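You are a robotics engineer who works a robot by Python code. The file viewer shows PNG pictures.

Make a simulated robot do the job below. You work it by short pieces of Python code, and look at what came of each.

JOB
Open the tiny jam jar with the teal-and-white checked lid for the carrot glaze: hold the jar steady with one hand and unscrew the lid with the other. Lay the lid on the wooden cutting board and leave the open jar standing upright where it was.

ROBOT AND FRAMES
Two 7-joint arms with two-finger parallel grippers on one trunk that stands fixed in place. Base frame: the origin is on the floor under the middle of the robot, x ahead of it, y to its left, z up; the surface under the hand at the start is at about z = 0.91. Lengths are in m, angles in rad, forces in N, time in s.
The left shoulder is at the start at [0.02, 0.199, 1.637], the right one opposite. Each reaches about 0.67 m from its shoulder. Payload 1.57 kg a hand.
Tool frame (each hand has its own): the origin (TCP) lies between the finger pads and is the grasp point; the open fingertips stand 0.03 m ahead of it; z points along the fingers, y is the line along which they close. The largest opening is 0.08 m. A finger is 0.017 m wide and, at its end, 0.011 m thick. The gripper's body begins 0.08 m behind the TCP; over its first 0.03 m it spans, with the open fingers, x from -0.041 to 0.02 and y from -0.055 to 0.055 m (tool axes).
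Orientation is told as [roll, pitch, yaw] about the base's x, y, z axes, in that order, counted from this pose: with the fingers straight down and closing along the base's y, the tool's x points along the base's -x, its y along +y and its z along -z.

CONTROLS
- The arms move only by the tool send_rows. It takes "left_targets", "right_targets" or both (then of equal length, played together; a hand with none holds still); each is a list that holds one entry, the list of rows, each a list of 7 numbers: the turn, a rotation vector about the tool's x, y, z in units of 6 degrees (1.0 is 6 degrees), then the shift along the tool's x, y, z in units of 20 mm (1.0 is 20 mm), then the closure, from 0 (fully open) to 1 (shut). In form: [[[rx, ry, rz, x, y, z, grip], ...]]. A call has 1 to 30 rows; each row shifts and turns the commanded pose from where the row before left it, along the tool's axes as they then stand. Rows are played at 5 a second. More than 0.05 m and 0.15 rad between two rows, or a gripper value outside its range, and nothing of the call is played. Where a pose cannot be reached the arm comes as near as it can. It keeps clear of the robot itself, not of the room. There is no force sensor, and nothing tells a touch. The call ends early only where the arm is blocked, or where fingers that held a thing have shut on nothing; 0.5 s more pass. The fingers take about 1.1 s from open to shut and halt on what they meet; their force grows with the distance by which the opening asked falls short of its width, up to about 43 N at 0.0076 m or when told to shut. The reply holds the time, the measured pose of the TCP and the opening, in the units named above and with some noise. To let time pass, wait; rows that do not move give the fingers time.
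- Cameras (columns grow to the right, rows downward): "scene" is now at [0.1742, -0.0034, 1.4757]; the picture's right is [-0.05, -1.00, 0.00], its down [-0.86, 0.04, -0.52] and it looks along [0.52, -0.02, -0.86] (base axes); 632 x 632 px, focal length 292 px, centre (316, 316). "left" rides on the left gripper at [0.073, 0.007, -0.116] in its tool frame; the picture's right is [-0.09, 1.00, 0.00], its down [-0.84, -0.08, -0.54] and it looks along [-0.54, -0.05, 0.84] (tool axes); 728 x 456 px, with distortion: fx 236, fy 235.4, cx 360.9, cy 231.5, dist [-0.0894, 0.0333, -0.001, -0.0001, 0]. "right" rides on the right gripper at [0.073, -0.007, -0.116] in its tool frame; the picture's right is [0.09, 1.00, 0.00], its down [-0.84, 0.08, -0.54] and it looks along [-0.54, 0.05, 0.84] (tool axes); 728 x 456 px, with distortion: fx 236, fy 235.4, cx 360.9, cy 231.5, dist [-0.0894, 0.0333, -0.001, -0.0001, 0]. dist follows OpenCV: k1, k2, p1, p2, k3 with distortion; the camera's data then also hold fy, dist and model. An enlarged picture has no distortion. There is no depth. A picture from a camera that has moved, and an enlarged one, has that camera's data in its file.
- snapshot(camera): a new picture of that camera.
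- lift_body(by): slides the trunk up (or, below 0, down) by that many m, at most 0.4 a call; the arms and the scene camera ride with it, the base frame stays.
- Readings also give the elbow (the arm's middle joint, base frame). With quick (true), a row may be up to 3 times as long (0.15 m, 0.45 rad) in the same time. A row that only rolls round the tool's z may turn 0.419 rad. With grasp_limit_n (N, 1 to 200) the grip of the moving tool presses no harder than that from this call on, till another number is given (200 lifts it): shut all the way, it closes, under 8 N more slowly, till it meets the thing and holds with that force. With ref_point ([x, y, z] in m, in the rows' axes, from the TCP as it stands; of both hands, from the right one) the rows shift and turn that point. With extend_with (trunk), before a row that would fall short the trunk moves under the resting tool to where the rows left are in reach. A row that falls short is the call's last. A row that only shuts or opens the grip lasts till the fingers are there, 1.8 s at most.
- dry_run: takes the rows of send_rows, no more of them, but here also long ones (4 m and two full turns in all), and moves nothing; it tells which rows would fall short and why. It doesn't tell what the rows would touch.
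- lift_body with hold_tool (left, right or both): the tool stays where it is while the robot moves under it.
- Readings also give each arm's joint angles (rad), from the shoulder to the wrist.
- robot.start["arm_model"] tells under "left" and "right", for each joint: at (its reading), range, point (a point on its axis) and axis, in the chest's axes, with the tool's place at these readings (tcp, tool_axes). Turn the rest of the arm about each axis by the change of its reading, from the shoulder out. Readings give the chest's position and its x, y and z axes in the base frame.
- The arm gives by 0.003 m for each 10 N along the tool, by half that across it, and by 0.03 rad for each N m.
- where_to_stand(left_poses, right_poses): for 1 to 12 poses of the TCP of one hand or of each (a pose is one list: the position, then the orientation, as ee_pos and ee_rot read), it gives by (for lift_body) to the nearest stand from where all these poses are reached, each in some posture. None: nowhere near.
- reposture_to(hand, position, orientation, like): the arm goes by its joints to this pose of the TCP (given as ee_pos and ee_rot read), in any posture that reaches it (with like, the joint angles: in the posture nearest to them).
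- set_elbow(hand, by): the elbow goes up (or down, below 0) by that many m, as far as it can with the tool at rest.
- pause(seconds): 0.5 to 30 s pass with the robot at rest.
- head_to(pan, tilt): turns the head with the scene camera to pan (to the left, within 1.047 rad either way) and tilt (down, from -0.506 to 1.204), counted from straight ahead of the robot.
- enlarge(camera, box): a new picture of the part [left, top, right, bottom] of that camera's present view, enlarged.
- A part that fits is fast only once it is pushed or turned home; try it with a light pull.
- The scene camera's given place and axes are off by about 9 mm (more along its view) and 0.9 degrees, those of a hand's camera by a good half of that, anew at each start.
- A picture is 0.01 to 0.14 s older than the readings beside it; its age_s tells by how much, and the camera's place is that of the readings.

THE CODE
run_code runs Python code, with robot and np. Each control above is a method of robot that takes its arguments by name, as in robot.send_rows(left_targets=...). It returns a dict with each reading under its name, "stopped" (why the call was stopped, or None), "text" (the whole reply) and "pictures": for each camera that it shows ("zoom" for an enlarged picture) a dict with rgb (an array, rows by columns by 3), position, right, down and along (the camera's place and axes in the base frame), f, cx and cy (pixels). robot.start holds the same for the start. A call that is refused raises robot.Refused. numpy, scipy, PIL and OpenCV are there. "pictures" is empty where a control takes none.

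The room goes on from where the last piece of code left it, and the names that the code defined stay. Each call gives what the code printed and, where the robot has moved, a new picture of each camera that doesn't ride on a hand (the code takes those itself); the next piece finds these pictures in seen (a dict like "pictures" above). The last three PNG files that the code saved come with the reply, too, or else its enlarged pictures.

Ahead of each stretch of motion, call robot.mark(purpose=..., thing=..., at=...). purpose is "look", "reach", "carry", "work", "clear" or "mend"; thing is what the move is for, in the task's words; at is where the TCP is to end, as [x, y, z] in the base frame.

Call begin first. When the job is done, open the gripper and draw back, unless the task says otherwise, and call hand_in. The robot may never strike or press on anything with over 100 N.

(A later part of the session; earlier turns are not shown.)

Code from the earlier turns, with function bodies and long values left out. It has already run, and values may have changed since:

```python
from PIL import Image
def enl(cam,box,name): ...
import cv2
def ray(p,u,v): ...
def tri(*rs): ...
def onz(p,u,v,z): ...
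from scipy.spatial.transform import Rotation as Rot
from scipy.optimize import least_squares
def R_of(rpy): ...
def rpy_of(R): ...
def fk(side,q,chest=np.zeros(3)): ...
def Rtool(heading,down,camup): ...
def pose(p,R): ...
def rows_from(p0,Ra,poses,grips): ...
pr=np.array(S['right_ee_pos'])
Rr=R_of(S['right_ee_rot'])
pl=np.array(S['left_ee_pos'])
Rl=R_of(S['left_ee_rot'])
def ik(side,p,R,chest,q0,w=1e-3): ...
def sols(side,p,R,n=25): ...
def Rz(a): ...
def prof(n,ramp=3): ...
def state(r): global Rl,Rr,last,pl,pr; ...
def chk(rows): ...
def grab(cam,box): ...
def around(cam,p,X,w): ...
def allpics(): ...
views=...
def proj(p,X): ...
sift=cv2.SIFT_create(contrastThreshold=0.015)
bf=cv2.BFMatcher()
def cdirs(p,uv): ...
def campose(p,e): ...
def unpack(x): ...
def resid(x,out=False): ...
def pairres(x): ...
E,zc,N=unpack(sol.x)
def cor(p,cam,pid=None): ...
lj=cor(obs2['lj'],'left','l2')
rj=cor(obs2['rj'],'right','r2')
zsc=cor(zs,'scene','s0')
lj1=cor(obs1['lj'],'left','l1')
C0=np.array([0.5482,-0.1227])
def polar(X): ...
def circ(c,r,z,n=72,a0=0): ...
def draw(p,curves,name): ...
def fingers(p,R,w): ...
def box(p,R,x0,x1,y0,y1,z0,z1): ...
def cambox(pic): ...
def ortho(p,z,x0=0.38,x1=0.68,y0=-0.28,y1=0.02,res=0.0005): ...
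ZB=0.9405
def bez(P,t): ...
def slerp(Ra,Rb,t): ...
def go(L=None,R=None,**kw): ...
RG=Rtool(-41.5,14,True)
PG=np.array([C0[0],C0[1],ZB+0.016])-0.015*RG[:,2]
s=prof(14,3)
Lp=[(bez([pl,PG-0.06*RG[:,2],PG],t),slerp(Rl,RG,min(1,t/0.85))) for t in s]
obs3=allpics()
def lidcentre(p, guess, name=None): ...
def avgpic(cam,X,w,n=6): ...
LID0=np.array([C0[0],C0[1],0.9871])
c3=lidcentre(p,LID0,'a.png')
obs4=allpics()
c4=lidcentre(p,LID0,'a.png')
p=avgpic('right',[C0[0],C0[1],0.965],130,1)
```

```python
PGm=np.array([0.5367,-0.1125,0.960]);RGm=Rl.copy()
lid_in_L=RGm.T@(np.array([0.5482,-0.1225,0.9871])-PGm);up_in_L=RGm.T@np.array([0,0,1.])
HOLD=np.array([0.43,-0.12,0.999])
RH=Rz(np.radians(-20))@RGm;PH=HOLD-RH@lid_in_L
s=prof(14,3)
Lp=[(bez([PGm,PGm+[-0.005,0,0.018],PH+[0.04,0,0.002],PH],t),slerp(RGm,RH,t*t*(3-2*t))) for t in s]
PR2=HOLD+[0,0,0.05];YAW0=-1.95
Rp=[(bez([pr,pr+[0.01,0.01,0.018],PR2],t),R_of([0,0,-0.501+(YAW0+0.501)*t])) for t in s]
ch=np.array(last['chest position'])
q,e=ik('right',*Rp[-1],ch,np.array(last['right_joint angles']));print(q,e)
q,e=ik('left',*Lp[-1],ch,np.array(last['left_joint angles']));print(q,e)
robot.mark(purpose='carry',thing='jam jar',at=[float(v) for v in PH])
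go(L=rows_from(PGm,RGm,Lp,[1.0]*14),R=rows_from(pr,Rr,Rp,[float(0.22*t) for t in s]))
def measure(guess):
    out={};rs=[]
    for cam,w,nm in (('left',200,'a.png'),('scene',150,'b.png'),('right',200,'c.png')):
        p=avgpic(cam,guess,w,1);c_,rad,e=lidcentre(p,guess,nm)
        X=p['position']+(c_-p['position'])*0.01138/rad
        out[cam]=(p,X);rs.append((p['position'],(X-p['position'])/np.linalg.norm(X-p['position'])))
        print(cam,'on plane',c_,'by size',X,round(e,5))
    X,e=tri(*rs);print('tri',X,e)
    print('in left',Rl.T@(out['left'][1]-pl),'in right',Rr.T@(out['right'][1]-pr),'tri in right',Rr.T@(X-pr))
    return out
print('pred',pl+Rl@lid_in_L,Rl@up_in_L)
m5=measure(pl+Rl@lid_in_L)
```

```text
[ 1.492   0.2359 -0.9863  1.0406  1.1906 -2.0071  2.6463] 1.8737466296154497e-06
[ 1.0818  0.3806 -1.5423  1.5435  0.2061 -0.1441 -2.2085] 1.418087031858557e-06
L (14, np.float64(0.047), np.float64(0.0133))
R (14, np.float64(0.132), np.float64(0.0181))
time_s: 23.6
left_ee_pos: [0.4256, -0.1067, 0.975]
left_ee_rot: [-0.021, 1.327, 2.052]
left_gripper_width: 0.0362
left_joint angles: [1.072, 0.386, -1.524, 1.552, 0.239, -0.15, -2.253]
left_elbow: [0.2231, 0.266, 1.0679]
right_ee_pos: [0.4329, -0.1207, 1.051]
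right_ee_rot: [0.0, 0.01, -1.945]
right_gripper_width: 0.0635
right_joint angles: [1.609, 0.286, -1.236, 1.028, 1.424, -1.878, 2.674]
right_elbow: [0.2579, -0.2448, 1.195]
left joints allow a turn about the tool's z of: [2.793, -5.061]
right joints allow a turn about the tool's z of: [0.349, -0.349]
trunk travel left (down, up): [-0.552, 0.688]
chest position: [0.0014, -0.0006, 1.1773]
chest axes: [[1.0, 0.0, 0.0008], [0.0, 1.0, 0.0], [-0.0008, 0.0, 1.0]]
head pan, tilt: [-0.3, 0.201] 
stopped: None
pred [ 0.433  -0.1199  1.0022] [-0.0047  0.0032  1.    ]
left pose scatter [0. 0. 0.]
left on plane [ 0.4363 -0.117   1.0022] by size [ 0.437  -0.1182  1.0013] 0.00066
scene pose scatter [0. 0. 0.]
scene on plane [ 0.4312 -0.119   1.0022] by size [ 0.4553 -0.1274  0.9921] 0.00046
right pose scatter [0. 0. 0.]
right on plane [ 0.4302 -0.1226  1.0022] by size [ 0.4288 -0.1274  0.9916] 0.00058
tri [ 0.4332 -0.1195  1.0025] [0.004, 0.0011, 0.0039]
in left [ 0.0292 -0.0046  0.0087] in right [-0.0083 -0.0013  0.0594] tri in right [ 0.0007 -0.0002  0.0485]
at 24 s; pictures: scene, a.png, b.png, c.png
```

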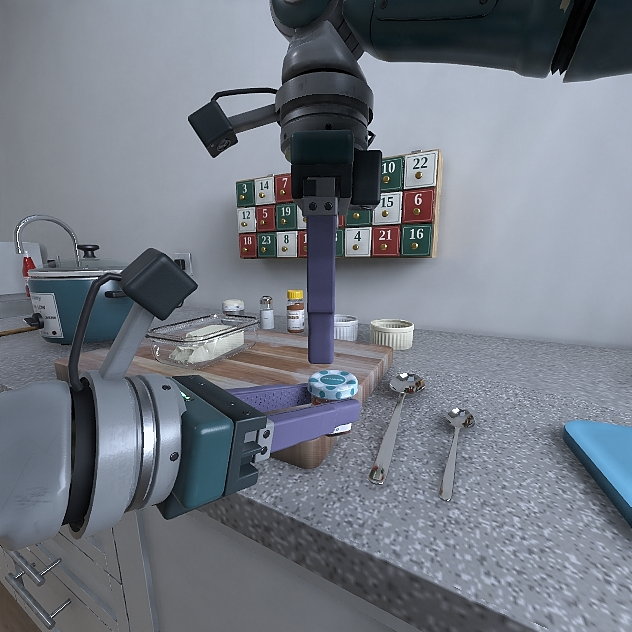

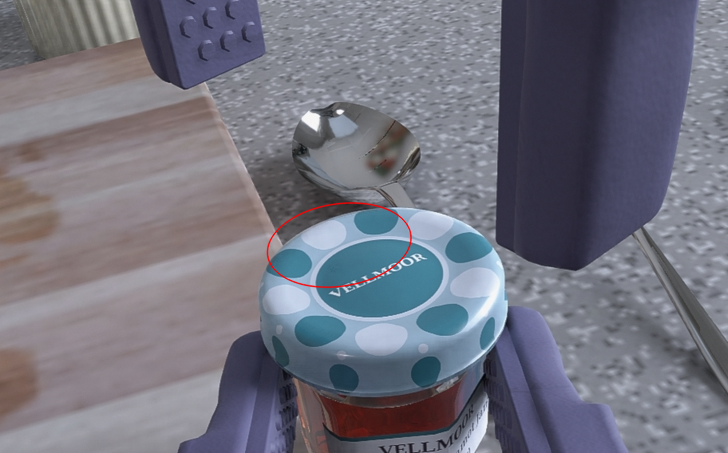

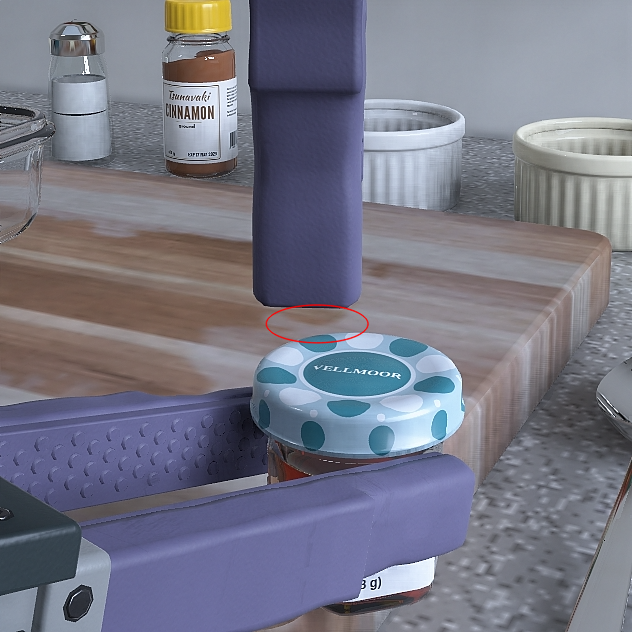

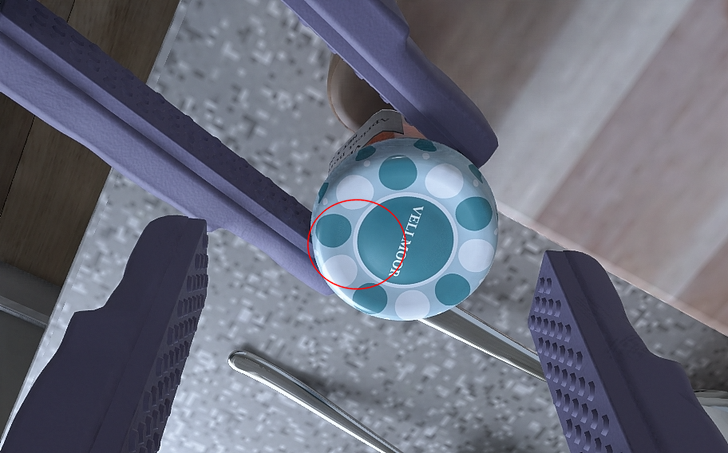

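```python
X,e=tri(ray(m5['left'][0],379,278),ray(m5['scene'][0],357,373),ray(m5['right'][0],406,243));print(X,e)
m5b=measure(X)
obs5=allpics()
Image.fromarray(obs5['left']['rgb']).save('l.png')
pa=avgpic('left',X-[0,0,0.02],170,1);pb=avgpic('scene',X-[0,0,0.025],110,1)
Image.fromarray(pa['rgb']).save('d.png');Image.fromarray(pb['rgb']).save('e.png')
```

```text
[ 0.4391 -0.1316  0.9857] [0.0014, 0.001, 0.0011]
left pose scatter [0. 0. 0.]
left on plane [ 0.4376 -0.1308  0.9857] by size [ 0.4368 -0.1294  0.9868] 4e-05
scene pose scatter [0. 0. 0.]
scene on plane [ 0.4408 -0.1314  0.9857] by size [ 0.4365 -0.1297  0.9877] 6e-05
right pose scatter [0. 0. 0.]
right on plane [ 0.4396 -0.1323  0.9857] by size [ 0.4398 -0.131   0.9885] 4e-05
tri [ 0.439  -0.1315  0.9858] [0.0013, 0.0009, 0.0009]
in left [0.0176 0.001  0.0217] in right [-0.0077  0.0101  0.0624] tri in right [-0.0085  0.0096  0.0651]
left pose scatter [0. 0. 0.]
scene pose scatter [0. 0. 0.]
at 24 s; pictures: l.png, d.png, e.png
```

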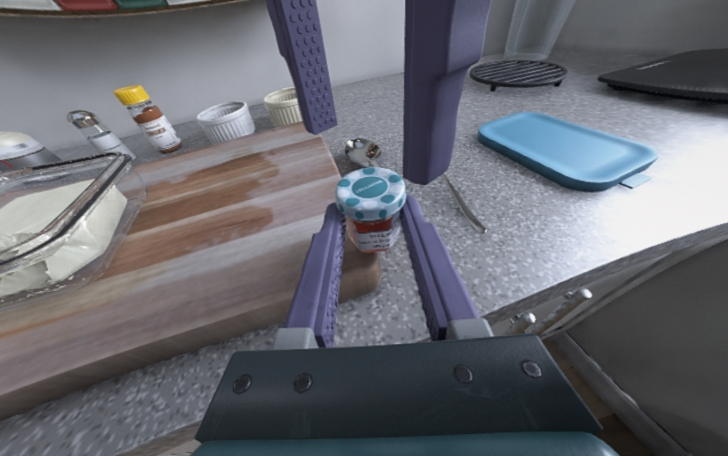

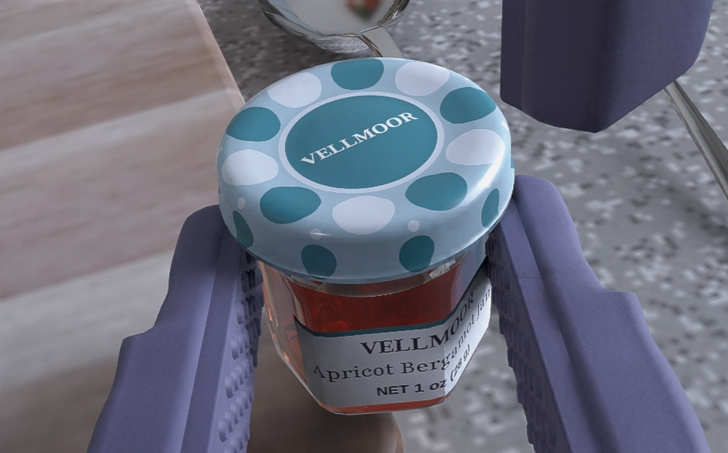

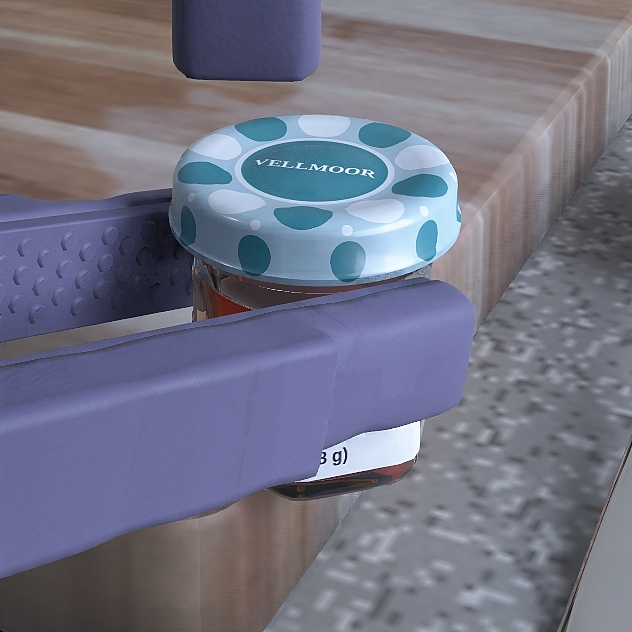

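```python
pa=grab('left',[310,180,440,262]);pb=grab('scene',[295,360,375,440]);pc=grab('right',[310,125,450,213])
Image.fromarray(pa['rgb']).save('a.png');Image.fromarray(np.hstack([pb['rgb'][:453],pc['rgb']])).save('b.png')
u=lambda im,b_:cv2.resize(im[b_[1]:b_[3],b_[0]:b_[2]],None,fx=3,fy=3,interpolation=cv2.INTER_CUBIC)
Image.fromarray(np.hstack([u(o['left']['rgb'],(260,140,500,380)) for o in (obs4,obs5)])).save('c.png')
print(robot.dry_run(left_targets=[[[0,0,0,0,0,0,1]]]))
print(np.array(rows_from(PGm,RGm,Lp,[1.0]*14)).round(2))
print(np.array([np.r_[a_[0]+a_[1]@lid_in_L,b_[0]] for a_,b_ in zip(Lp,Rp)]))
```

```text
{'stopped': None, 'text': 'every row is in reach', 'every row is in reach': '', 'pictures': {}}
[[-0.    0.    0.    0.05  0.01 -0.03  1.  ]
 [-0.04  0.    0.01  0.09  0.05 -0.08  1.  ]
 [-0.12  0.    0.03  0.1   0.11 -0.17  1.  ]
 [-0.26  0.    0.07  0.08  0.22 -0.3   1.  ]
 [-0.35  0.    0.09  0.02  0.29 -0.36  1.  ]
 [-0.41  0.    0.1  -0.03  0.36 -0.4   1.  ]
 [-0.44  0.    0.11 -0.06  0.43 -0.42  1.  ]
 [-0.44  0.    0.11 -0.09  0.48 -0.42  1.  ]
 [-0.41  0.    0.1  -0.11  0.52 -0.4   1.  ]
 [-0.35  0.    0.09 -0.11  0.54 -0.37  1.  ]
 [-0.26  0.    0.07 -0.11  0.54 -0.34  1.  ]
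 [-0.12  0.    0.03 -0.08  0.4  -0.22  1.  ]
 [-0.04  0.    0.01 -0.05  0.25 -0.13  1.  ]
 [-0.    0.    0.   -0.02  0.12 -0.06  1.  ]]
[[ 0.5478 -0.1225  0.9883  0.3751 -0.2391  1.0355]
 [ 0.5463 -0.1225  0.9905  0.3761 -0.2378  1.0371]
 [ 0.5426 -0.1224  0.9933  0.378  -0.235   1.0392]
 [ 0.5355 -0.1223  0.9962  0.381  -0.2299  1.0418]
 [ 0.5261 -0.122   0.9983  0.3845 -0.2232  1.044 ]
 [ 0.5149 -0.1218  0.9998  0.3887 -0.2147  1.0458]
 [ 0.5024 -0.1214  1.0005  0.3934 -0.2047  1.0473]
 [ 0.4889 -0.1211  1.0009  0.3988 -0.193   1.0484]
 [ 0.4751 -0.1207  1.0008  0.4047 -0.1797  1.0492]
 [ 0.4613 -0.1204  1.0004  0.4112 -0.1647  1.0496]
 [ 0.448  -0.1202  0.9999  0.4183 -0.148   1.0496]
 [ 0.4386 -0.12    0.9994  0.424  -0.1345  1.0494]
 [ 0.4328 -0.12    0.9991  0.428  -0.1249  1.0492]
 [ 0.43   -0.12    0.999   0.43   -0.12    1.049 ]]
at 24 s; pictures: scene, a.png, b.png, c.png
```

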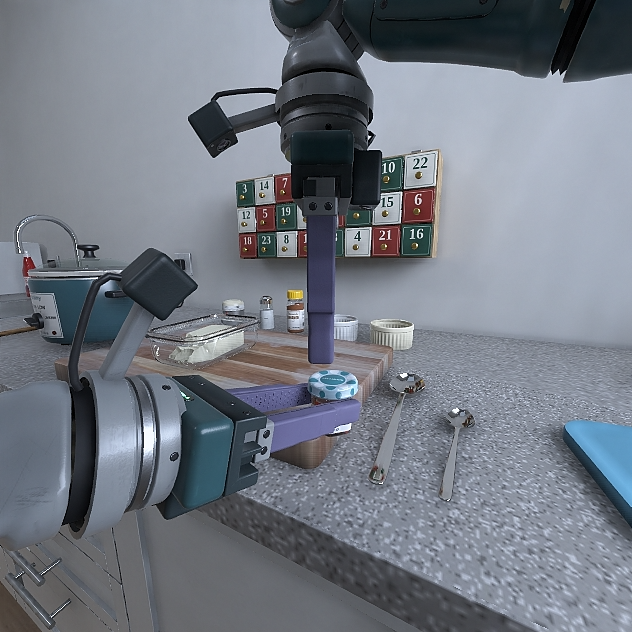

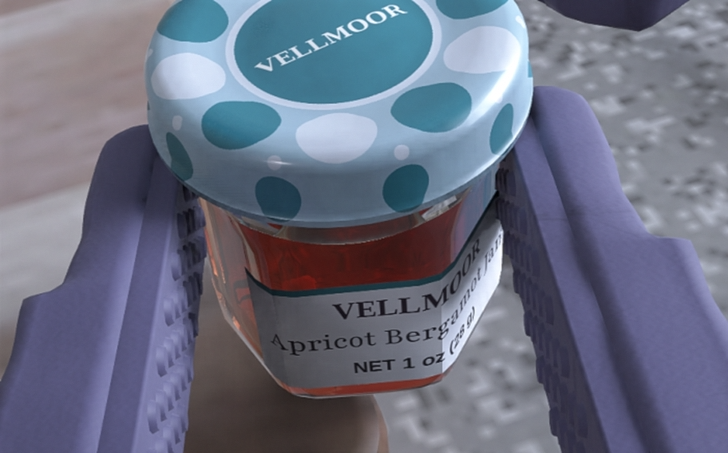

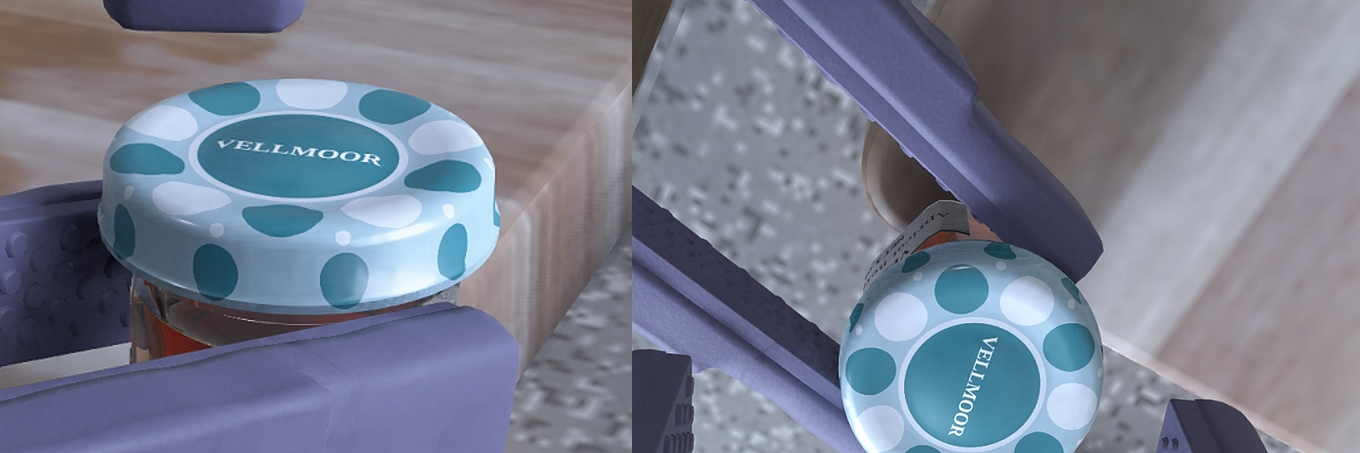

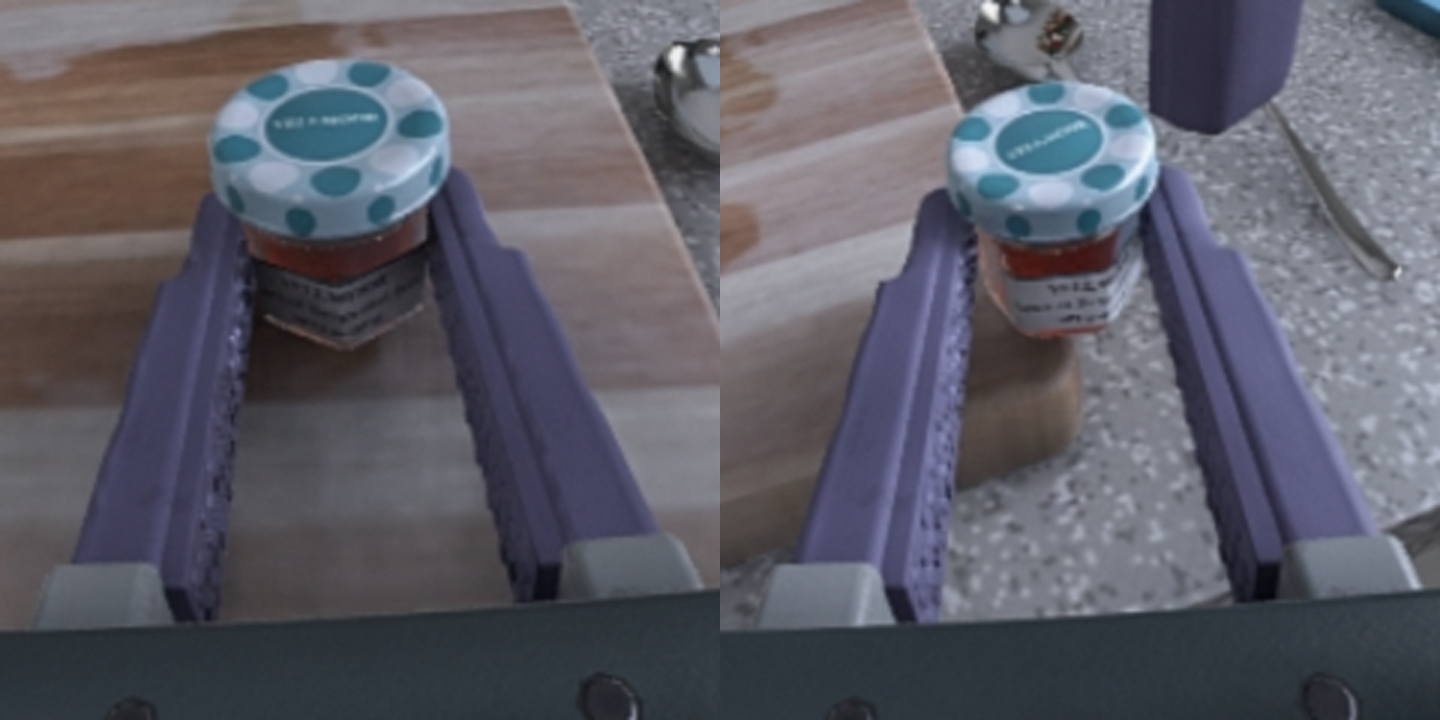

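```python
Xl=np.array([0.438,-0.1305,0.9875])
for nm,p in (('m5',m5['left'][0]),('m5b',m5b['left'][0]),('now',avgpic('left',Xl,200,1))): print(nm,lidcentre(p,Xl),p['position'],p['age_s'])
def lidtop(p,c_,n=300,half=0.024):
    return ortho(p,c_[2],c_[0]-half,c_[0]+half,c_[1]-half,c_[1]+half,2*half/n)[:n,:n]
def lidangle(p,c_,ref=None):
    a_=np.radians(np.arange(0,360,0.25));rr=np.r_[np.linspace(0.003,0.010,8),np.linspace(0.0135,0.018,8)]
    P=c_+np.stack([np.outer(rr,np.cos(a_)),np.outer(rr,np.sin(a_)),np.zeros((len(rr),len(a_)))],-1).reshape(-1,3)
    uv=(proj(p,P)-0.5).astype('f4').reshape(len(rr),-1,2)
    v=cv2.remap(cv2.GaussianBlur(p['rgb'],(0,0),1).astype('f4')[:,:,0],uv[...,0].copy(),uv[...,1].copy(),cv2.INTER_LINEAR);v-=v.mean(1,keepdims=True)
    if ref is None: return v
    cc=np.fft.irfft((np.fft.rfft(v)*np.conj(np.fft.rfft(ref))).sum(0));return np.argmax(cc)*0.25
REF=lidangle(lj1,lidcentre(lj1,LID0)[0])
print('ref check',lidangle(lj,lidcentre(lj,LID0)[0],REF),lidangle(zsc,lidcentre(zsc,LID0)[0],REF))
for k in m5b: print(k,lidangle(m5b[k][0],lidcentre(m5b[k][0],Xl)[0],REF))
def jarmodel(c_,a0=139): return [circ(c_,0.01138,c_[2]),circ(c_,0.0225,c_[2]-0.0075),circ(c_,0.020,c_[2]-0.022,6,a0),circ(c_,0.0198,c_[2]-0.0417,6,a0)]
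edge=np.array([[0.546,0.02,ZB],[0.4215,-0.1075,ZB],[0.4215+0.143,-0.1075-0.14,ZB]])
ims=[]
for k,w in (('left',170),('scene',110),('right',170)):
    p=avgpic(k,Xl-[0,0,0.02],w,1);ims.append(draw(p,jarmodel(m5b[k][1])+[edge],k+'.png'))
```

```text
left pose scatter [0. 0. 0.]
m5 (array([ 0.4364, -0.1286,  0.9875]), np.float64(0.01129880544844855), 4.7741958517925204e-05) [ 0.3771 -0.0244  1.0752] 0.018
m5b (array([ 0.4364, -0.1286,  0.9875]), np.float64(0.011293087084448308), 4.498399344542766e-05) [ 0.3771 -0.0244  1.0752] 0.018
now (array([ 0.4364, -0.1287,  0.9875]), np.float64(0.011289972212721575), 4.2389707851118313e-05) [ 0.3771 -0.0244  1.0752] 0.018
ref check 0.0 0.0
left 11.75
scene 11.75
right 12.0
left pose scatter [0. 0. 0.]
scene pose scatter [0. 0. 0.]
right pose scatter [0. 0. 0.]
at 24 s; pictures: left.png, scene.png, right.png
```

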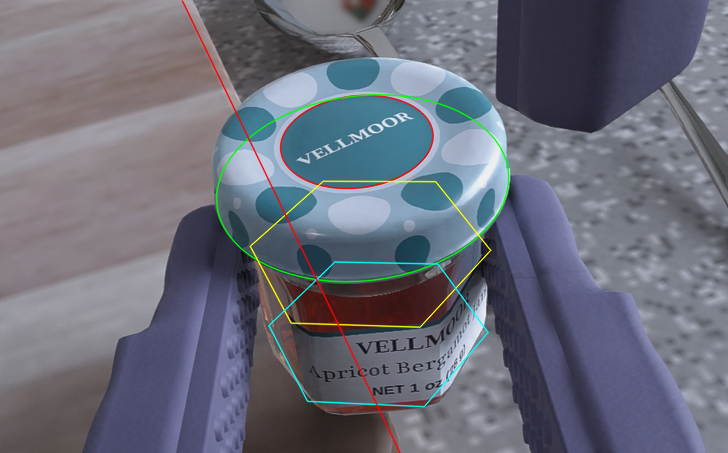

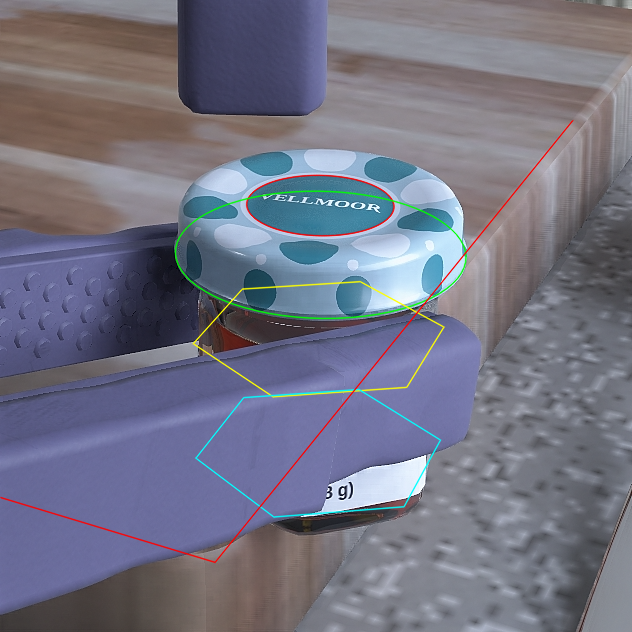

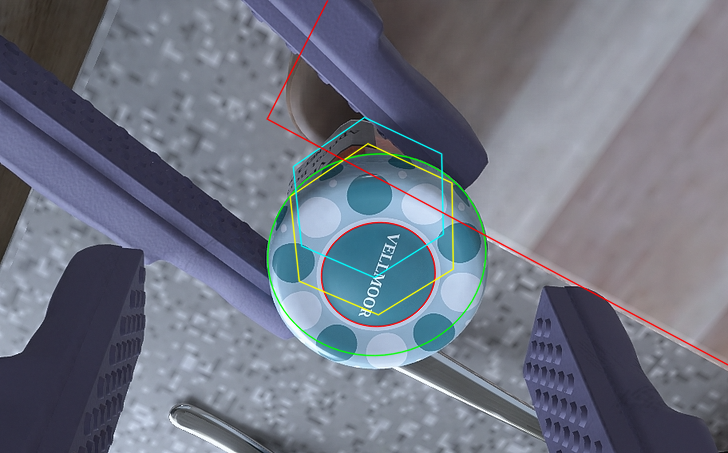

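```python
ZC=float(zc)
RX0,RY0,RN=0.2,-0.55,750
gx,gy=np.meshgrid(RX0+0.001*np.arange(RN),RY0+0.001*np.arange(RN))
GG=np.stack([gx.ravel(),gy.ravel(),np.full(gx.size,ZC)],1)
def orthofeat(p):
    uv=proj(p,GG)-0.5;H,W=p['rgb'].shape[:2];d=GG-p['position']
    ok=(d@p['along']>0.3*np.linalg.norm(d,axis=1))&(uv[:,0]>3)&(uv[:,0]<W-4)&(uv[:,1]>3)&(uv[:,1]<H-4)&(GG[:,0]*0.734-GG[:,1]*0.68>0.335)
    a_=(GG[:,0]-0.4215)*0.715-(GG[:,1]+0.1075)*0.699;b_=(GG[:,0]-0.4215)*0.699+(GG[:,1]+0.1075)*0.715
    uv[~ok]=-10
    ok&=~((a_>-0.003)&(a_<0.33)&(b_>-0.003)&(b_<0.48))
    im=cv2.remap(cv2.cvtColor(p['rgb'],cv2.COLOR_RGB2GRAY),uv[:,0].reshape(RN,RN).astype('f4'),uv[:,1].reshape(RN,RN).astype('f4'),cv2.INTER_CUBIC)
    k,dsc=sift.detectAndCompute(im,cv2.erode(ok.reshape(RN,RN).astype('u1'),np.ones((7,7),'u1')))
    A=np.array([a.pt for a in k]);return np.c_[RX0+0.001*A[:,0],RY0+0.001*A[:,1],np.full(len(A),ZC)],dsc
REFS=[orthofeat(cor(views[i][2],views[i][0],views[i][1])) for i in (2,9,11,13,15,17)]
def reloc(cam):
    full=cor(robot.snapshot(camera=cam)['pictures'][cam],cam)
    ps=[full]+([cor(grab(cam,[250,330,632,632]),cam)] if cam=='scene' else [cor(grab(cam,b_),cam) for b_ in ([0,30,400,280],[328,30,728,280])])
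    Xs=[];Ds=[]
    for p in ps:
        try: F=orthofeat(p)
        except Exception: continue
        for Rf in REFS:
            D=np.linalg.norm(F[0][:,None,:2].astype('f4')-Rf[0][None,:,:2].astype('f4'),axis=2)<0.02
            m=[a[0] for a in bf.knnMatch(F[1],Rf[1],k=2,mask=D.astype('u1')) if len(a)==2 and a[0].distance<0.65*a[1].distance]
            if len(m)<5: continue
            Xs.append(Rf[0][[a.trainIdx for a in m]]);Ds.append(cdirs(p,proj(p,F[0][[a.queryIdx for a in m]])))
    Xs=np.vstack(Xs);Ds=np.vstack(Ds)
    def f(e):
        o,C=campose(full,e);d=(Xs-o)@C;d/=np.linalg.norm(d,axis=1)[:,None]
        return np.r_[((d-Ds)/0.002).ravel(),e/np.array([.002]*3+[.002]*3)]
    s_=least_squares(f,np.zeros(6),loss='cauchy',x_scale=0.001)
    print(cam,len(Xs),'corr',s_.x,'med',round(float(np.median(abs(s_.fun)))*0.002,5))
    return s_.x,campose(full,s_.x)[0]-full['position']
def withpose(p,e):
    o,C=campose(p,e);q=dict(p);q.update(position=o,right=C[:,0],down=C[:,1],along=C[:,2]);return q
def truehand(p,e,P,R):
    C=np.stack([p['right'],p['down'],p['along']],1);o,C2=campose(p,e);dR=C2@np.linalg.inv(C)
    return o+dR@(P-p['position']),dR@R
def measure2(guess):
    out={};rs=[]
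    for cam,w in (('left',200),('scene',150),('right',200)):
        e,_=reloc(cam);p0=avgpic(cam,guess,w,1);p=withpose(p0,e);c_,rad,er=lidcentre(p,guess,cam+'.png')
        X=p['position']+(c_-p['position'])*0.01138/rad
        out[cam]=(p,X);rs.append((p['position'],(X-p['position'])/np.linalg.norm(X-p['position'])))
        print('   by size',X,round(er,5),'angle',lidangle(p,c_,REF))
        if cam!='scene':
            P,R=truehand(p0,e,*((pl,Rl) if cam=='left' else (pr,Rr)));out[cam+'_hand']=(P,R);print('   hand',P,rpy_of(R),'lid in hand',R.T@(X-P))
    X,e=tri(*rs);out['X']=X;print('tri',X,e)
    for k in ('left','right'): P,R=out[k+'_hand'];print('tri in',k,R.T@(X-P))
    return out
m5c=measure2(Xl)
```

```text
left 3060 corr [-0.0007 -0.001   0.0004 -0.0005  0.0006 -0.0007] med 0.0002
left pose scatter [0. 0. 0.]
   by size [ 0.4378 -0.13    0.9872] 5e-05 angle 11.75
   hand [ 0.4266 -0.1073  0.9754] [-0.0173  1.3265  2.0557] lid in hand [0.0176 0.001  0.0218]
scene 4095 corr [-0.0001  0.      0.0005 -0.0001  0.0003  0.0001] med 0.00017
scene pose scatter [0. 0. 0.]
   by size [ 0.4366 -0.1297  0.9877] 5e-05 angle 12.0
right 2370 corr [-0.0016 -0.0009  0.0008 -0.0006 -0.0012  0.0007] med 0.00022
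right pose scatter [0. 0. 0.]
   by size [ 0.438  -0.1302  0.9874] 4e-05 angle 11.75
   hand [ 0.4312 -0.1199  1.0499] [-0.0006  0.0093 -1.9462] lid in hand [-0.0077  0.0102  0.0625]
tri [ 0.438  -0.1303  0.987 ] [0.0001, 0.0, 0.0001]
tri in left [0.0175 0.001  0.0221]
tri in right [-0.0078  0.0102  0.0628]
at 24 s; pictures: left.png, scene.png, right.png
```

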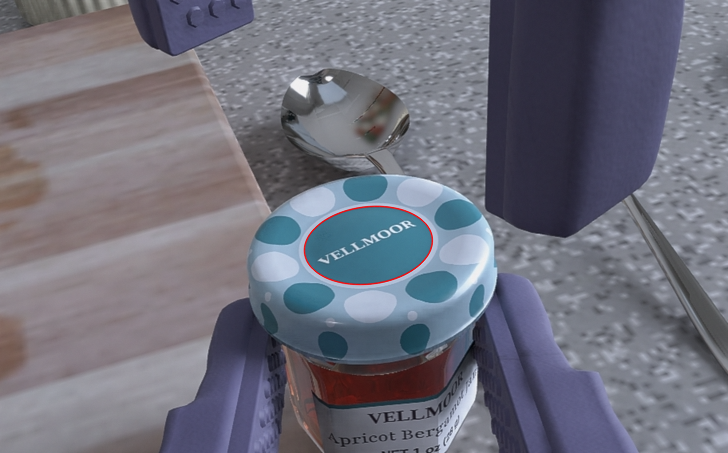

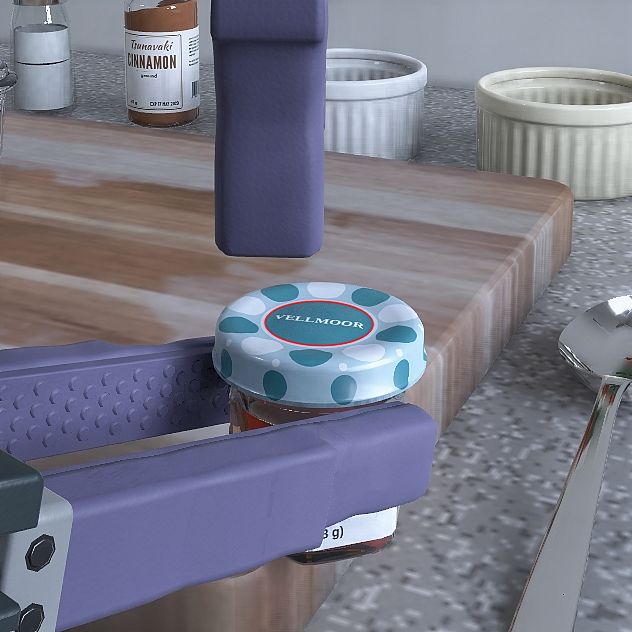

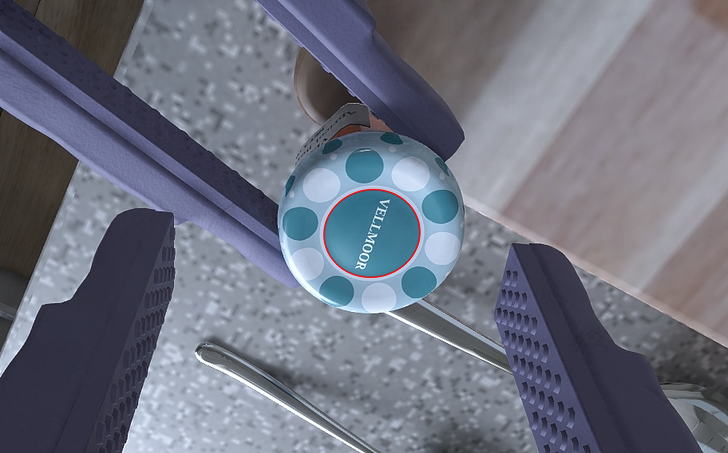

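```python
d=np.array([0.884*0.024,0.467*0.024,0.003]);s=prof(4,1)
robot.mark(purpose='mend',thing='jam jar',at=[float(v) for v in pl+d])
go(L=rows_from(pl,Rl,[(pl+d*t,Rl) for t in s],[1.0]*4))
m6=measure2(pl+Rl@np.array([0.0176,0.001,0.0218]))
```

```text
L (4, np.float64(0.0), np.float64(0.0081))
time_s: 24.7
left_ee_pos: [0.4444, -0.0973, 0.9738]
left_ee_rot: [0.001, 1.325, 2.066]
left_gripper_width: 0.0362
left_joint angles: [1.152, 0.38, -1.592, 1.45, 0.286, -0.047, -2.22]
left_elbow: [0.2318, 0.2637, 1.0806]
right_ee_pos: [0.4316, -0.1201, 1.0491]
right_ee_rot: [0.0, 0.01, -1.944]
right_gripper_width: 0.0635
right_joint angles: [1.609, 0.288, -1.236, 1.033, 1.424, -1.88, 2.674]
right_elbow: [0.2579, -0.2448, 1.195]
left joints allow a turn about the tool's z of: [2.967, -6.283]
trunk travel left (down, up): [-0.552, 0.688]
chest position: [-0.0001, 0.0009, 1.1768]
chest axes: [[1.0, 0.0, -0.0001], [0.0, 1.0, 0.0], [0.0001, 0.0, 1.0]]
head pan, tilt: [-0.3, 0.201] 
stopped: None
left 3129 corr [-0.0017 -0.0008  0.0001  0.0003  0.002   0.0001] med 0.00019
left pose scatter [0. 0. 0.]
   by size [ 0.4634 -0.1303  0.9786] 0.0007 angle 10.75
   hand [ 0.4459 -0.0973  0.9744] [0.0067 1.3251 2.0701] lid in hand [0.0132 0.0002 0.0353]
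scene 4136 corr [-0.0001 -0.      0.0005 -0.0002  0.0003  0.0002] med 0.00018
scene pose scatter [0. 0. 0.]
   by size [ 0.4576 -0.1232  0.9835] 0.0006 angle 41.25
right 2275 corr [-0.0013 -0.0002  0.0001 -0.001  -0.0013  0.0008] med 0.00021
right pose scatter [0. 0. 0.]
   by size [ 0.4576 -0.1205  0.9888] 5e-05 angle 11.75
   hand [ 0.4302 -0.1197  1.0489] [-0.0006  0.0089 -1.9454] lid in hand [0.0087 0.0259 0.0602]
tri [ 0.4585 -0.1231  0.9839] [0.0013, 0.0008, 0.0008]
tri in left [0.0161 0.0012 0.0256]
tri in right [0.0066 0.0276 0.0651]
at 25 s; pictures: scene, left.png, scene.png, right.png
```

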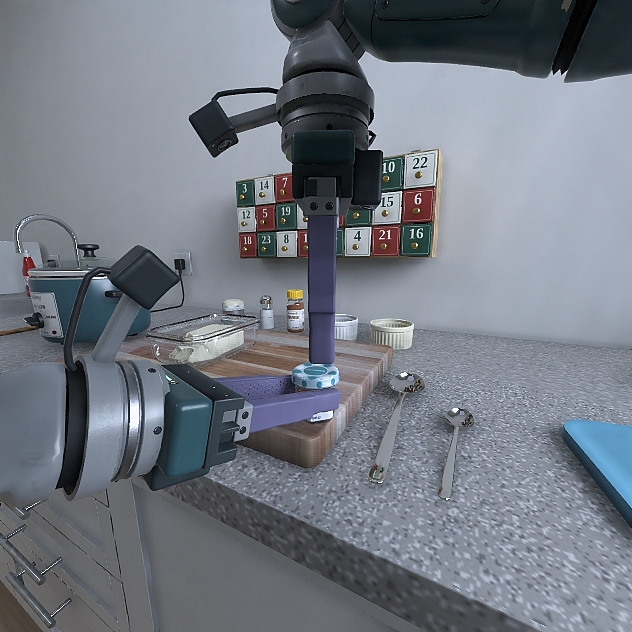

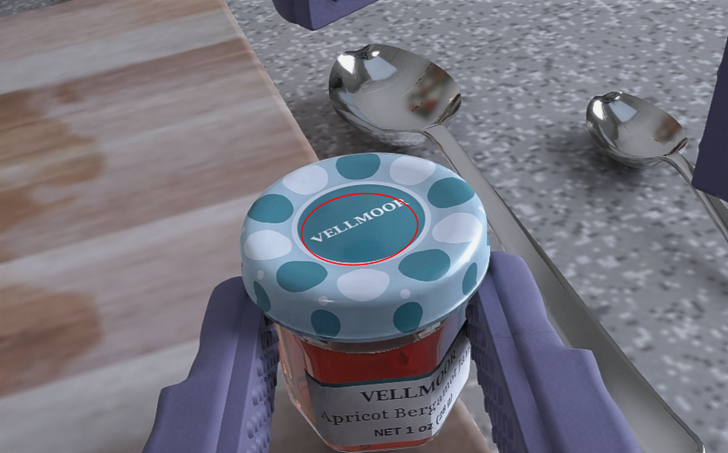

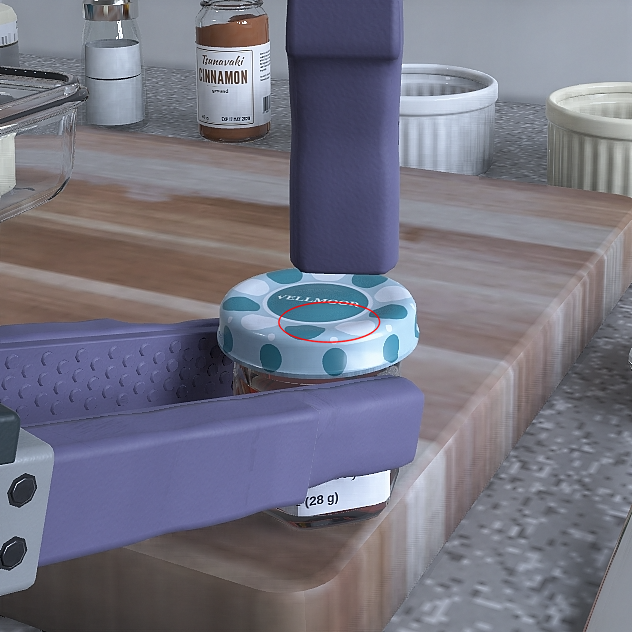

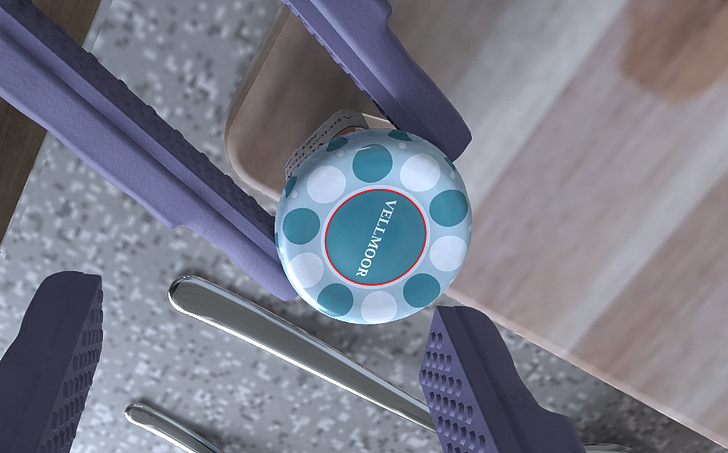

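```python
m6=measure2(np.array([0.4576,-0.1205,0.988]))
ims=[]
for k,w in (('left',170),('scene',100)):
    e,_=reloc(k);p=withpose(avgpic(k,m6['X']-[0,0,0.025],w,1),e);ims.append(draw(p,jarmodel(m6['X'],151)+[circ(m6['X'],0.017,ZB)],k+'.png'))
```

```text
left 3182 corr [-0.0017 -0.0008  0.0001  0.0003  0.002  -0.    ] med 0.00019
left pose scatter [0. 0. 0.]
   by size [ 0.4574 -0.1205  0.9886] 5e-05 angle 11.75
   hand [ 0.4459 -0.0973  0.9744] [0.0071 1.3251 2.0705] lid in hand [0.02   0.0008 0.0217]
scene 4052 corr [-0.0001 -0.      0.0005 -0.0002  0.0003  0.0002] med 0.00017
scene pose scatter [0. 0. 0.]
   by size [ 0.4574 -0.1205  0.9886] 6e-05 angle 11.75
right 2375 corr [-0.0013 -0.0003  0.0001 -0.0012 -0.0013  0.0008] med 0.00021
right pose scatter [0. 0. 0.]
   by size [ 0.4576 -0.1205  0.9888] 3e-05 angle 11.75
   hand [ 0.4302 -0.1196  1.0489] [-0.0006  0.0088 -1.9454] lid in hand [0.0087 0.0259 0.0602]
tri [ 0.4576 -0.1206  0.9885] [0.0001, 0.0001, 0.0001]
tri in left [0.02   0.0008 0.0219]
tri in right [0.0086 0.0259 0.0605]
left 3223 corr [-0.0017 -0.0008  0.0001  0.0003  0.002   0.    ] med 0.00019
left pose scatter [0. 0. 0.]
scene 4199 corr [-0.0001 -0.      0.0005 -0.0003  0.0003  0.0001] med 0.00017
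scene pose scatter [0. 0. 0.]
at 25 s; pictures: right.png, left.png, scene.png
```

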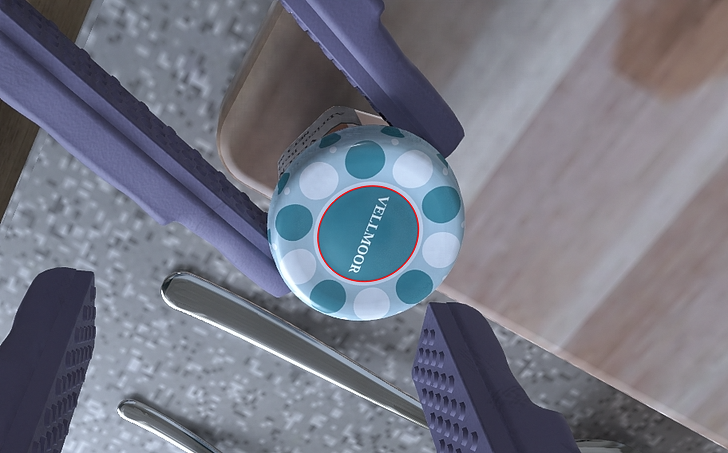

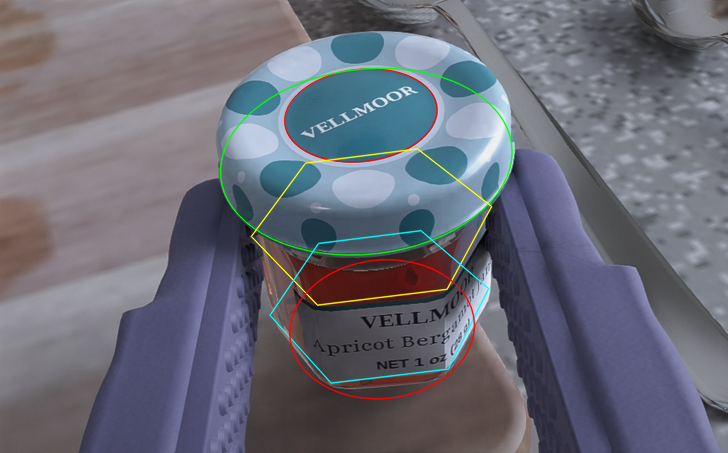

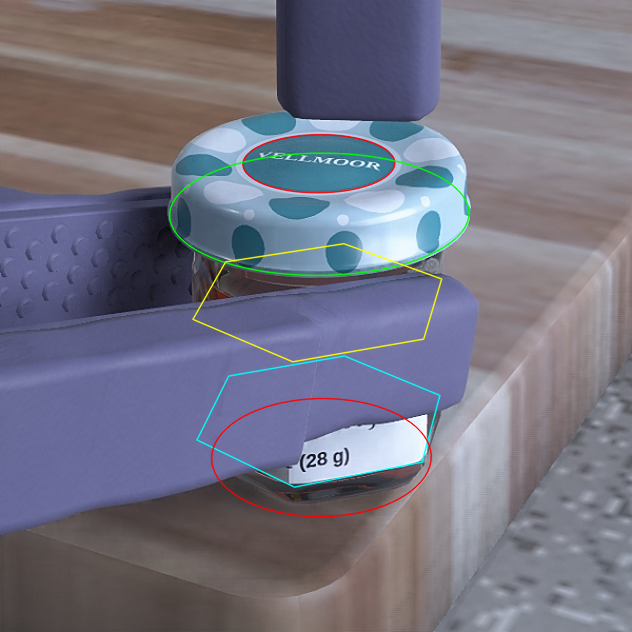

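```python
P,R=m6['left_hand']
for k,w in (('left',170),('scene',90),('right',150)):
    e,_=reloc(k);p=withpose(avgpic(k,m6['X']-[0.005,-0.005,0.015],w,1),e);draw(p,fingers(P,R,0.0362)+[circ(m6['X'],0.0225,m6['X'][2]-0.0075)],k+'.png')
print(fingers(P,R,0.0362)[0])
```

```text
left 3203 corr [-0.0017 -0.0008  0.0001  0.0003  0.002   0.    ] med 0.0002
left pose scatter [0. 0. 0.]
scene 4189 corr [-0.0001  0.      0.0005 -0.0002  0.0003  0.0001] med 0.00017
scene pose scatter [0. 0. 0.]
right 2333 corr [-0.0013 -0.0004  0.0002 -0.0013 -0.0013  0.0009] med 0.00022
right pose scatter [0. 0. 0.]
[[ 0.429  -0.104   0.9662]
 [ 0.4427 -0.1297  0.9589]
 [ 0.4447 -0.1333  0.9754]
 [ 0.4309 -0.1077  0.9827]]
at 25 s; pictures: left.png, scene.png, right.png
```

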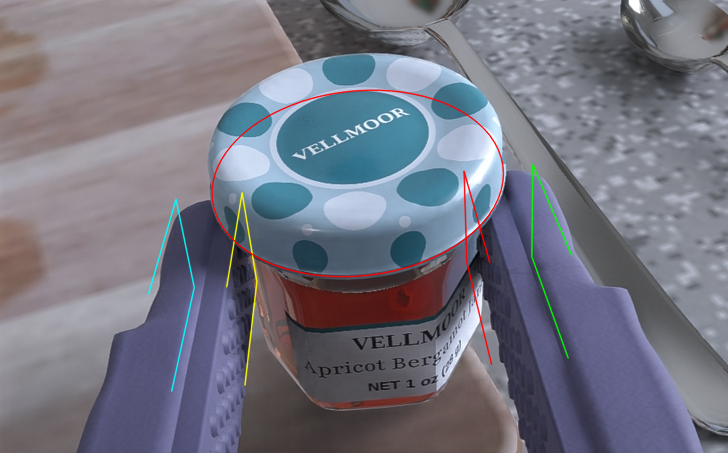

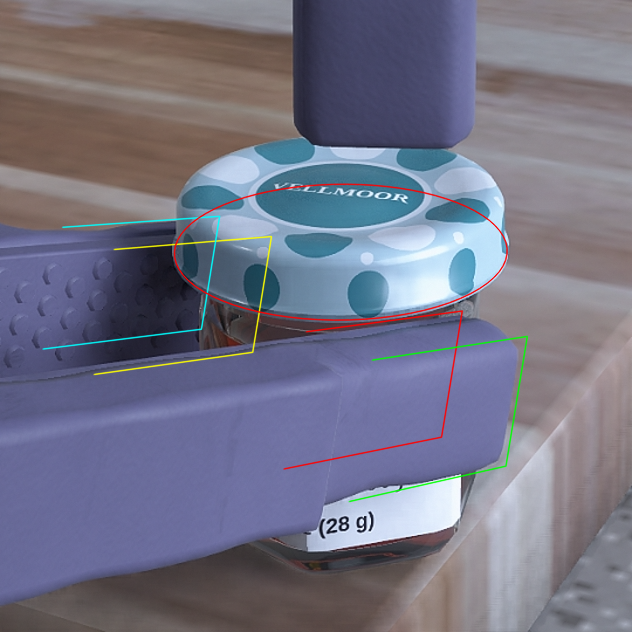

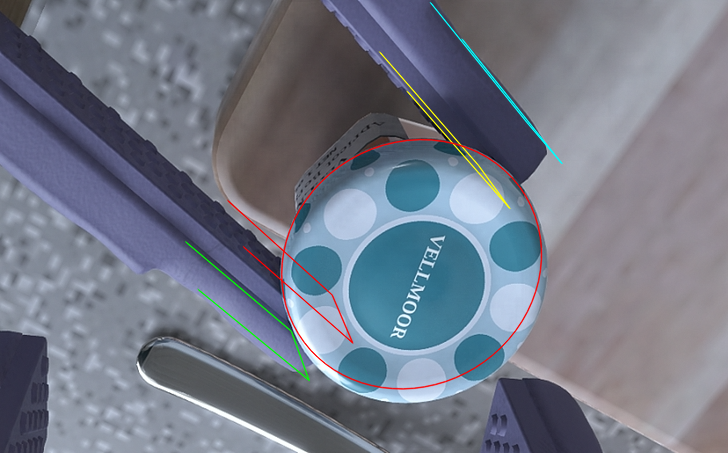

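```python
P,R=m6['left_hand'];JC=m6['X'][:2].copy()
def regrip_rows(hd):
    Rn=Rtool(hd,14,True);Pn=np.array([JC[0],JC[1],ZB+0.0165])-0.013*Rn[:,2]
    P1=P-[0,0,0.0015];s=prof(7,2)
    poses=[(P1,R),(P1,R)]+[(P1+(Pn-P1)*t,slerp(R,Rn,t)) for t in s]
    return rows_from(P,R,poses,[1.0]+[0.3]*8),Pn,Rn
for hd in (-29,-33,-38,-45):
    rows,Pn,Rn=regrip_rows(hd);print(hd,chk(rows),robot.dry_run(left_targets=[rows])['text'],Pn-0.21*Rn[:,2])
    q,e=ik('left',Pn,Rn,ch,np.array(last['left_joint angles']));print(q,fk('left',q,ch)[2][3])
```

```text
-29 (9, np.float64(0.114), np.float64(0.0043)) every row is in reach [ 0.2683 -0.0157  1.0109]
[ 0.813   0.0858 -1.3693  1.5209 -0.3912 -0.8729 -1.8554] [0.1979 0.1951 1.0173]
-33 (9, np.float64(0.1), np.float64(0.0042)) every row is in reach [ 0.2761 -0.0028  1.0109]
[ 0.8078  0.127  -1.3409  1.5353 -0.3449 -0.7733 -1.9142] [0.1975 0.2052 1.0169]
-38 (9, np.float64(0.083), np.float64(0.004)) every row is in reach [0.2871 0.0126 1.0109]
[ 0.8111  0.1726 -1.3135  1.5378 -0.266  -0.6471 -1.9948] [0.1982 0.2163 1.0184]
-45 (9, np.float64(0.059), np.float64(0.0039)) every row is in reach [0.3046 0.0324 1.0109]
[ 0.8464  0.2279 -1.3098  1.5121 -0.1162 -0.4703 -2.1112] [0.2028 0.2296 1.0257]
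at 25 s; pictures: scene
```

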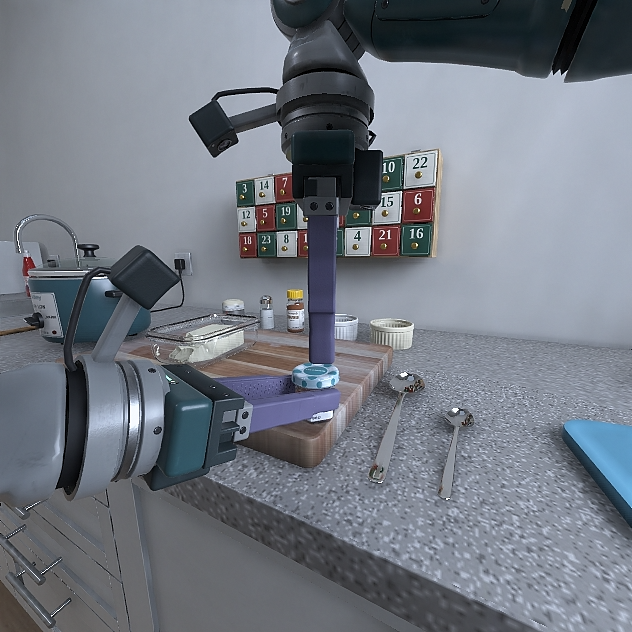

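```python
rows,Pn,Rn=regrip_rows(-29)
for dd in (0.01,0.02,0.03,0.045,0.06):
    ex=rows_from(Pn,Rn,[(Pn+dd*np.array([-0.7,-0.15,0.7]),Rn)],[0.3])
    print(dd,robot.dry_run(left_targets=[rows+ex])['text'])
```

```text
0.01 every row is in reach
0.02 every row is in reach
0.03 every row is in reach
0.045 every row is in reach
0.06 every row is in reach
at 25 s; pictures: scene
```

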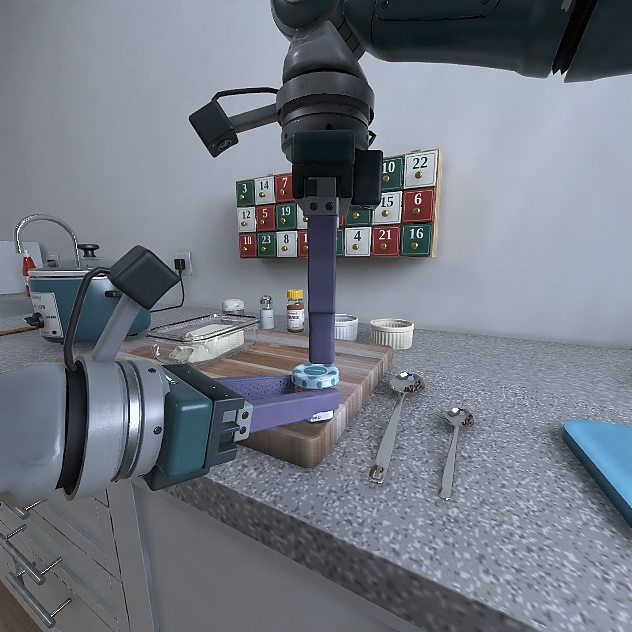

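```python
rows,Pn,Rn=regrip_rows(-45)
robot.mark(purpose='mend',thing='jam jar',at=[float(v) for v in Pn]);print(Pn,rpy_of(Rn))
go(L=rows)
m7=measure2(np.array([JC[0],JC[1],0.9871]))
```

```text
[ 0.4487 -0.1117  0.9601] [0.     1.3265 2.3562]
L (9, np.float64(0.059), np.float64(0.0039))
time_s: 27.4
left_ee_pos: [0.4474, -0.1099, 0.9597]
left_ee_rot: [0.002, 1.324, 2.362]
left_gripper_width: 0.0559
left_joint angles: [0.777, 0.222, -1.213, 1.539, -0.033, -0.482, -2.281]
left_elbow: [0.1938, 0.2261, 1.0123]
right_ee_pos: [0.4316, -0.12, 1.0491]
right_ee_rot: [0.0, 0.009, -1.944]
right_gripper_width: 0.0635
right_joint angles: [1.609, 0.288, -1.236, 1.031, 1.424, -1.88, 2.674]
right_elbow: [0.2579, -0.2448, 1.195]
left joints allow a turn about the tool's z of: [2.443, -2.269]
trunk travel left (down, up): [-0.552, 0.688]
chest position: [-0.0001, 0.0009, 1.1765]
chest axes: [[1.0, 0.0, 0.0], [0.0, 1.0, -0.0001], [0.0, 0.0001, 1.0]]
head pan, tilt: [-0.3, 0.201] 
stopped: None
left 2453 corr [-0.0002 -0.0007  0.0004  0.0011  0.0002  0.0004] med 0.00022
left pose scatter [0. 0. 0.]
   by size [ 0.4577 -0.1199  0.987 ] 3e-05 angle 11.75
   hand [ 0.4482 -0.1105  0.96  ] [0.0017 1.3251 2.3612] lid in hand [ 0.0294 -0.      0.0064]
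scene 3952 corr [-0.0001 -0.      0.0005 -0.0002  0.0004  0.0001] med 0.00017
scene pose scatter [0. 0. 0.]
   by size [ 0.4581 -0.12    0.9869] 6e-05 angle 11.75
right 2289 corr [-0.0013 -0.0003  0.0002 -0.0011 -0.0014  0.0008] med 0.00021
right pose scatter [0. 0. 0.]
   by size [ 0.4577 -0.1198  0.9875] 4e-05 angle 11.75
   hand [ 0.4301 -0.1196  1.0489] [-0.0006  0.0078 -1.9454] lid in hand [0.0094 0.0258 0.0614]
tri [ 0.4577 -0.12    0.987 ] [0.0001, 0.0, 0.0001]
tri in left [ 0.0295 -0.      0.0065]
tri in right [0.0093 0.0259 0.0619]
at 27 s; pictures: scene, left.png, scene.png, right.png
```

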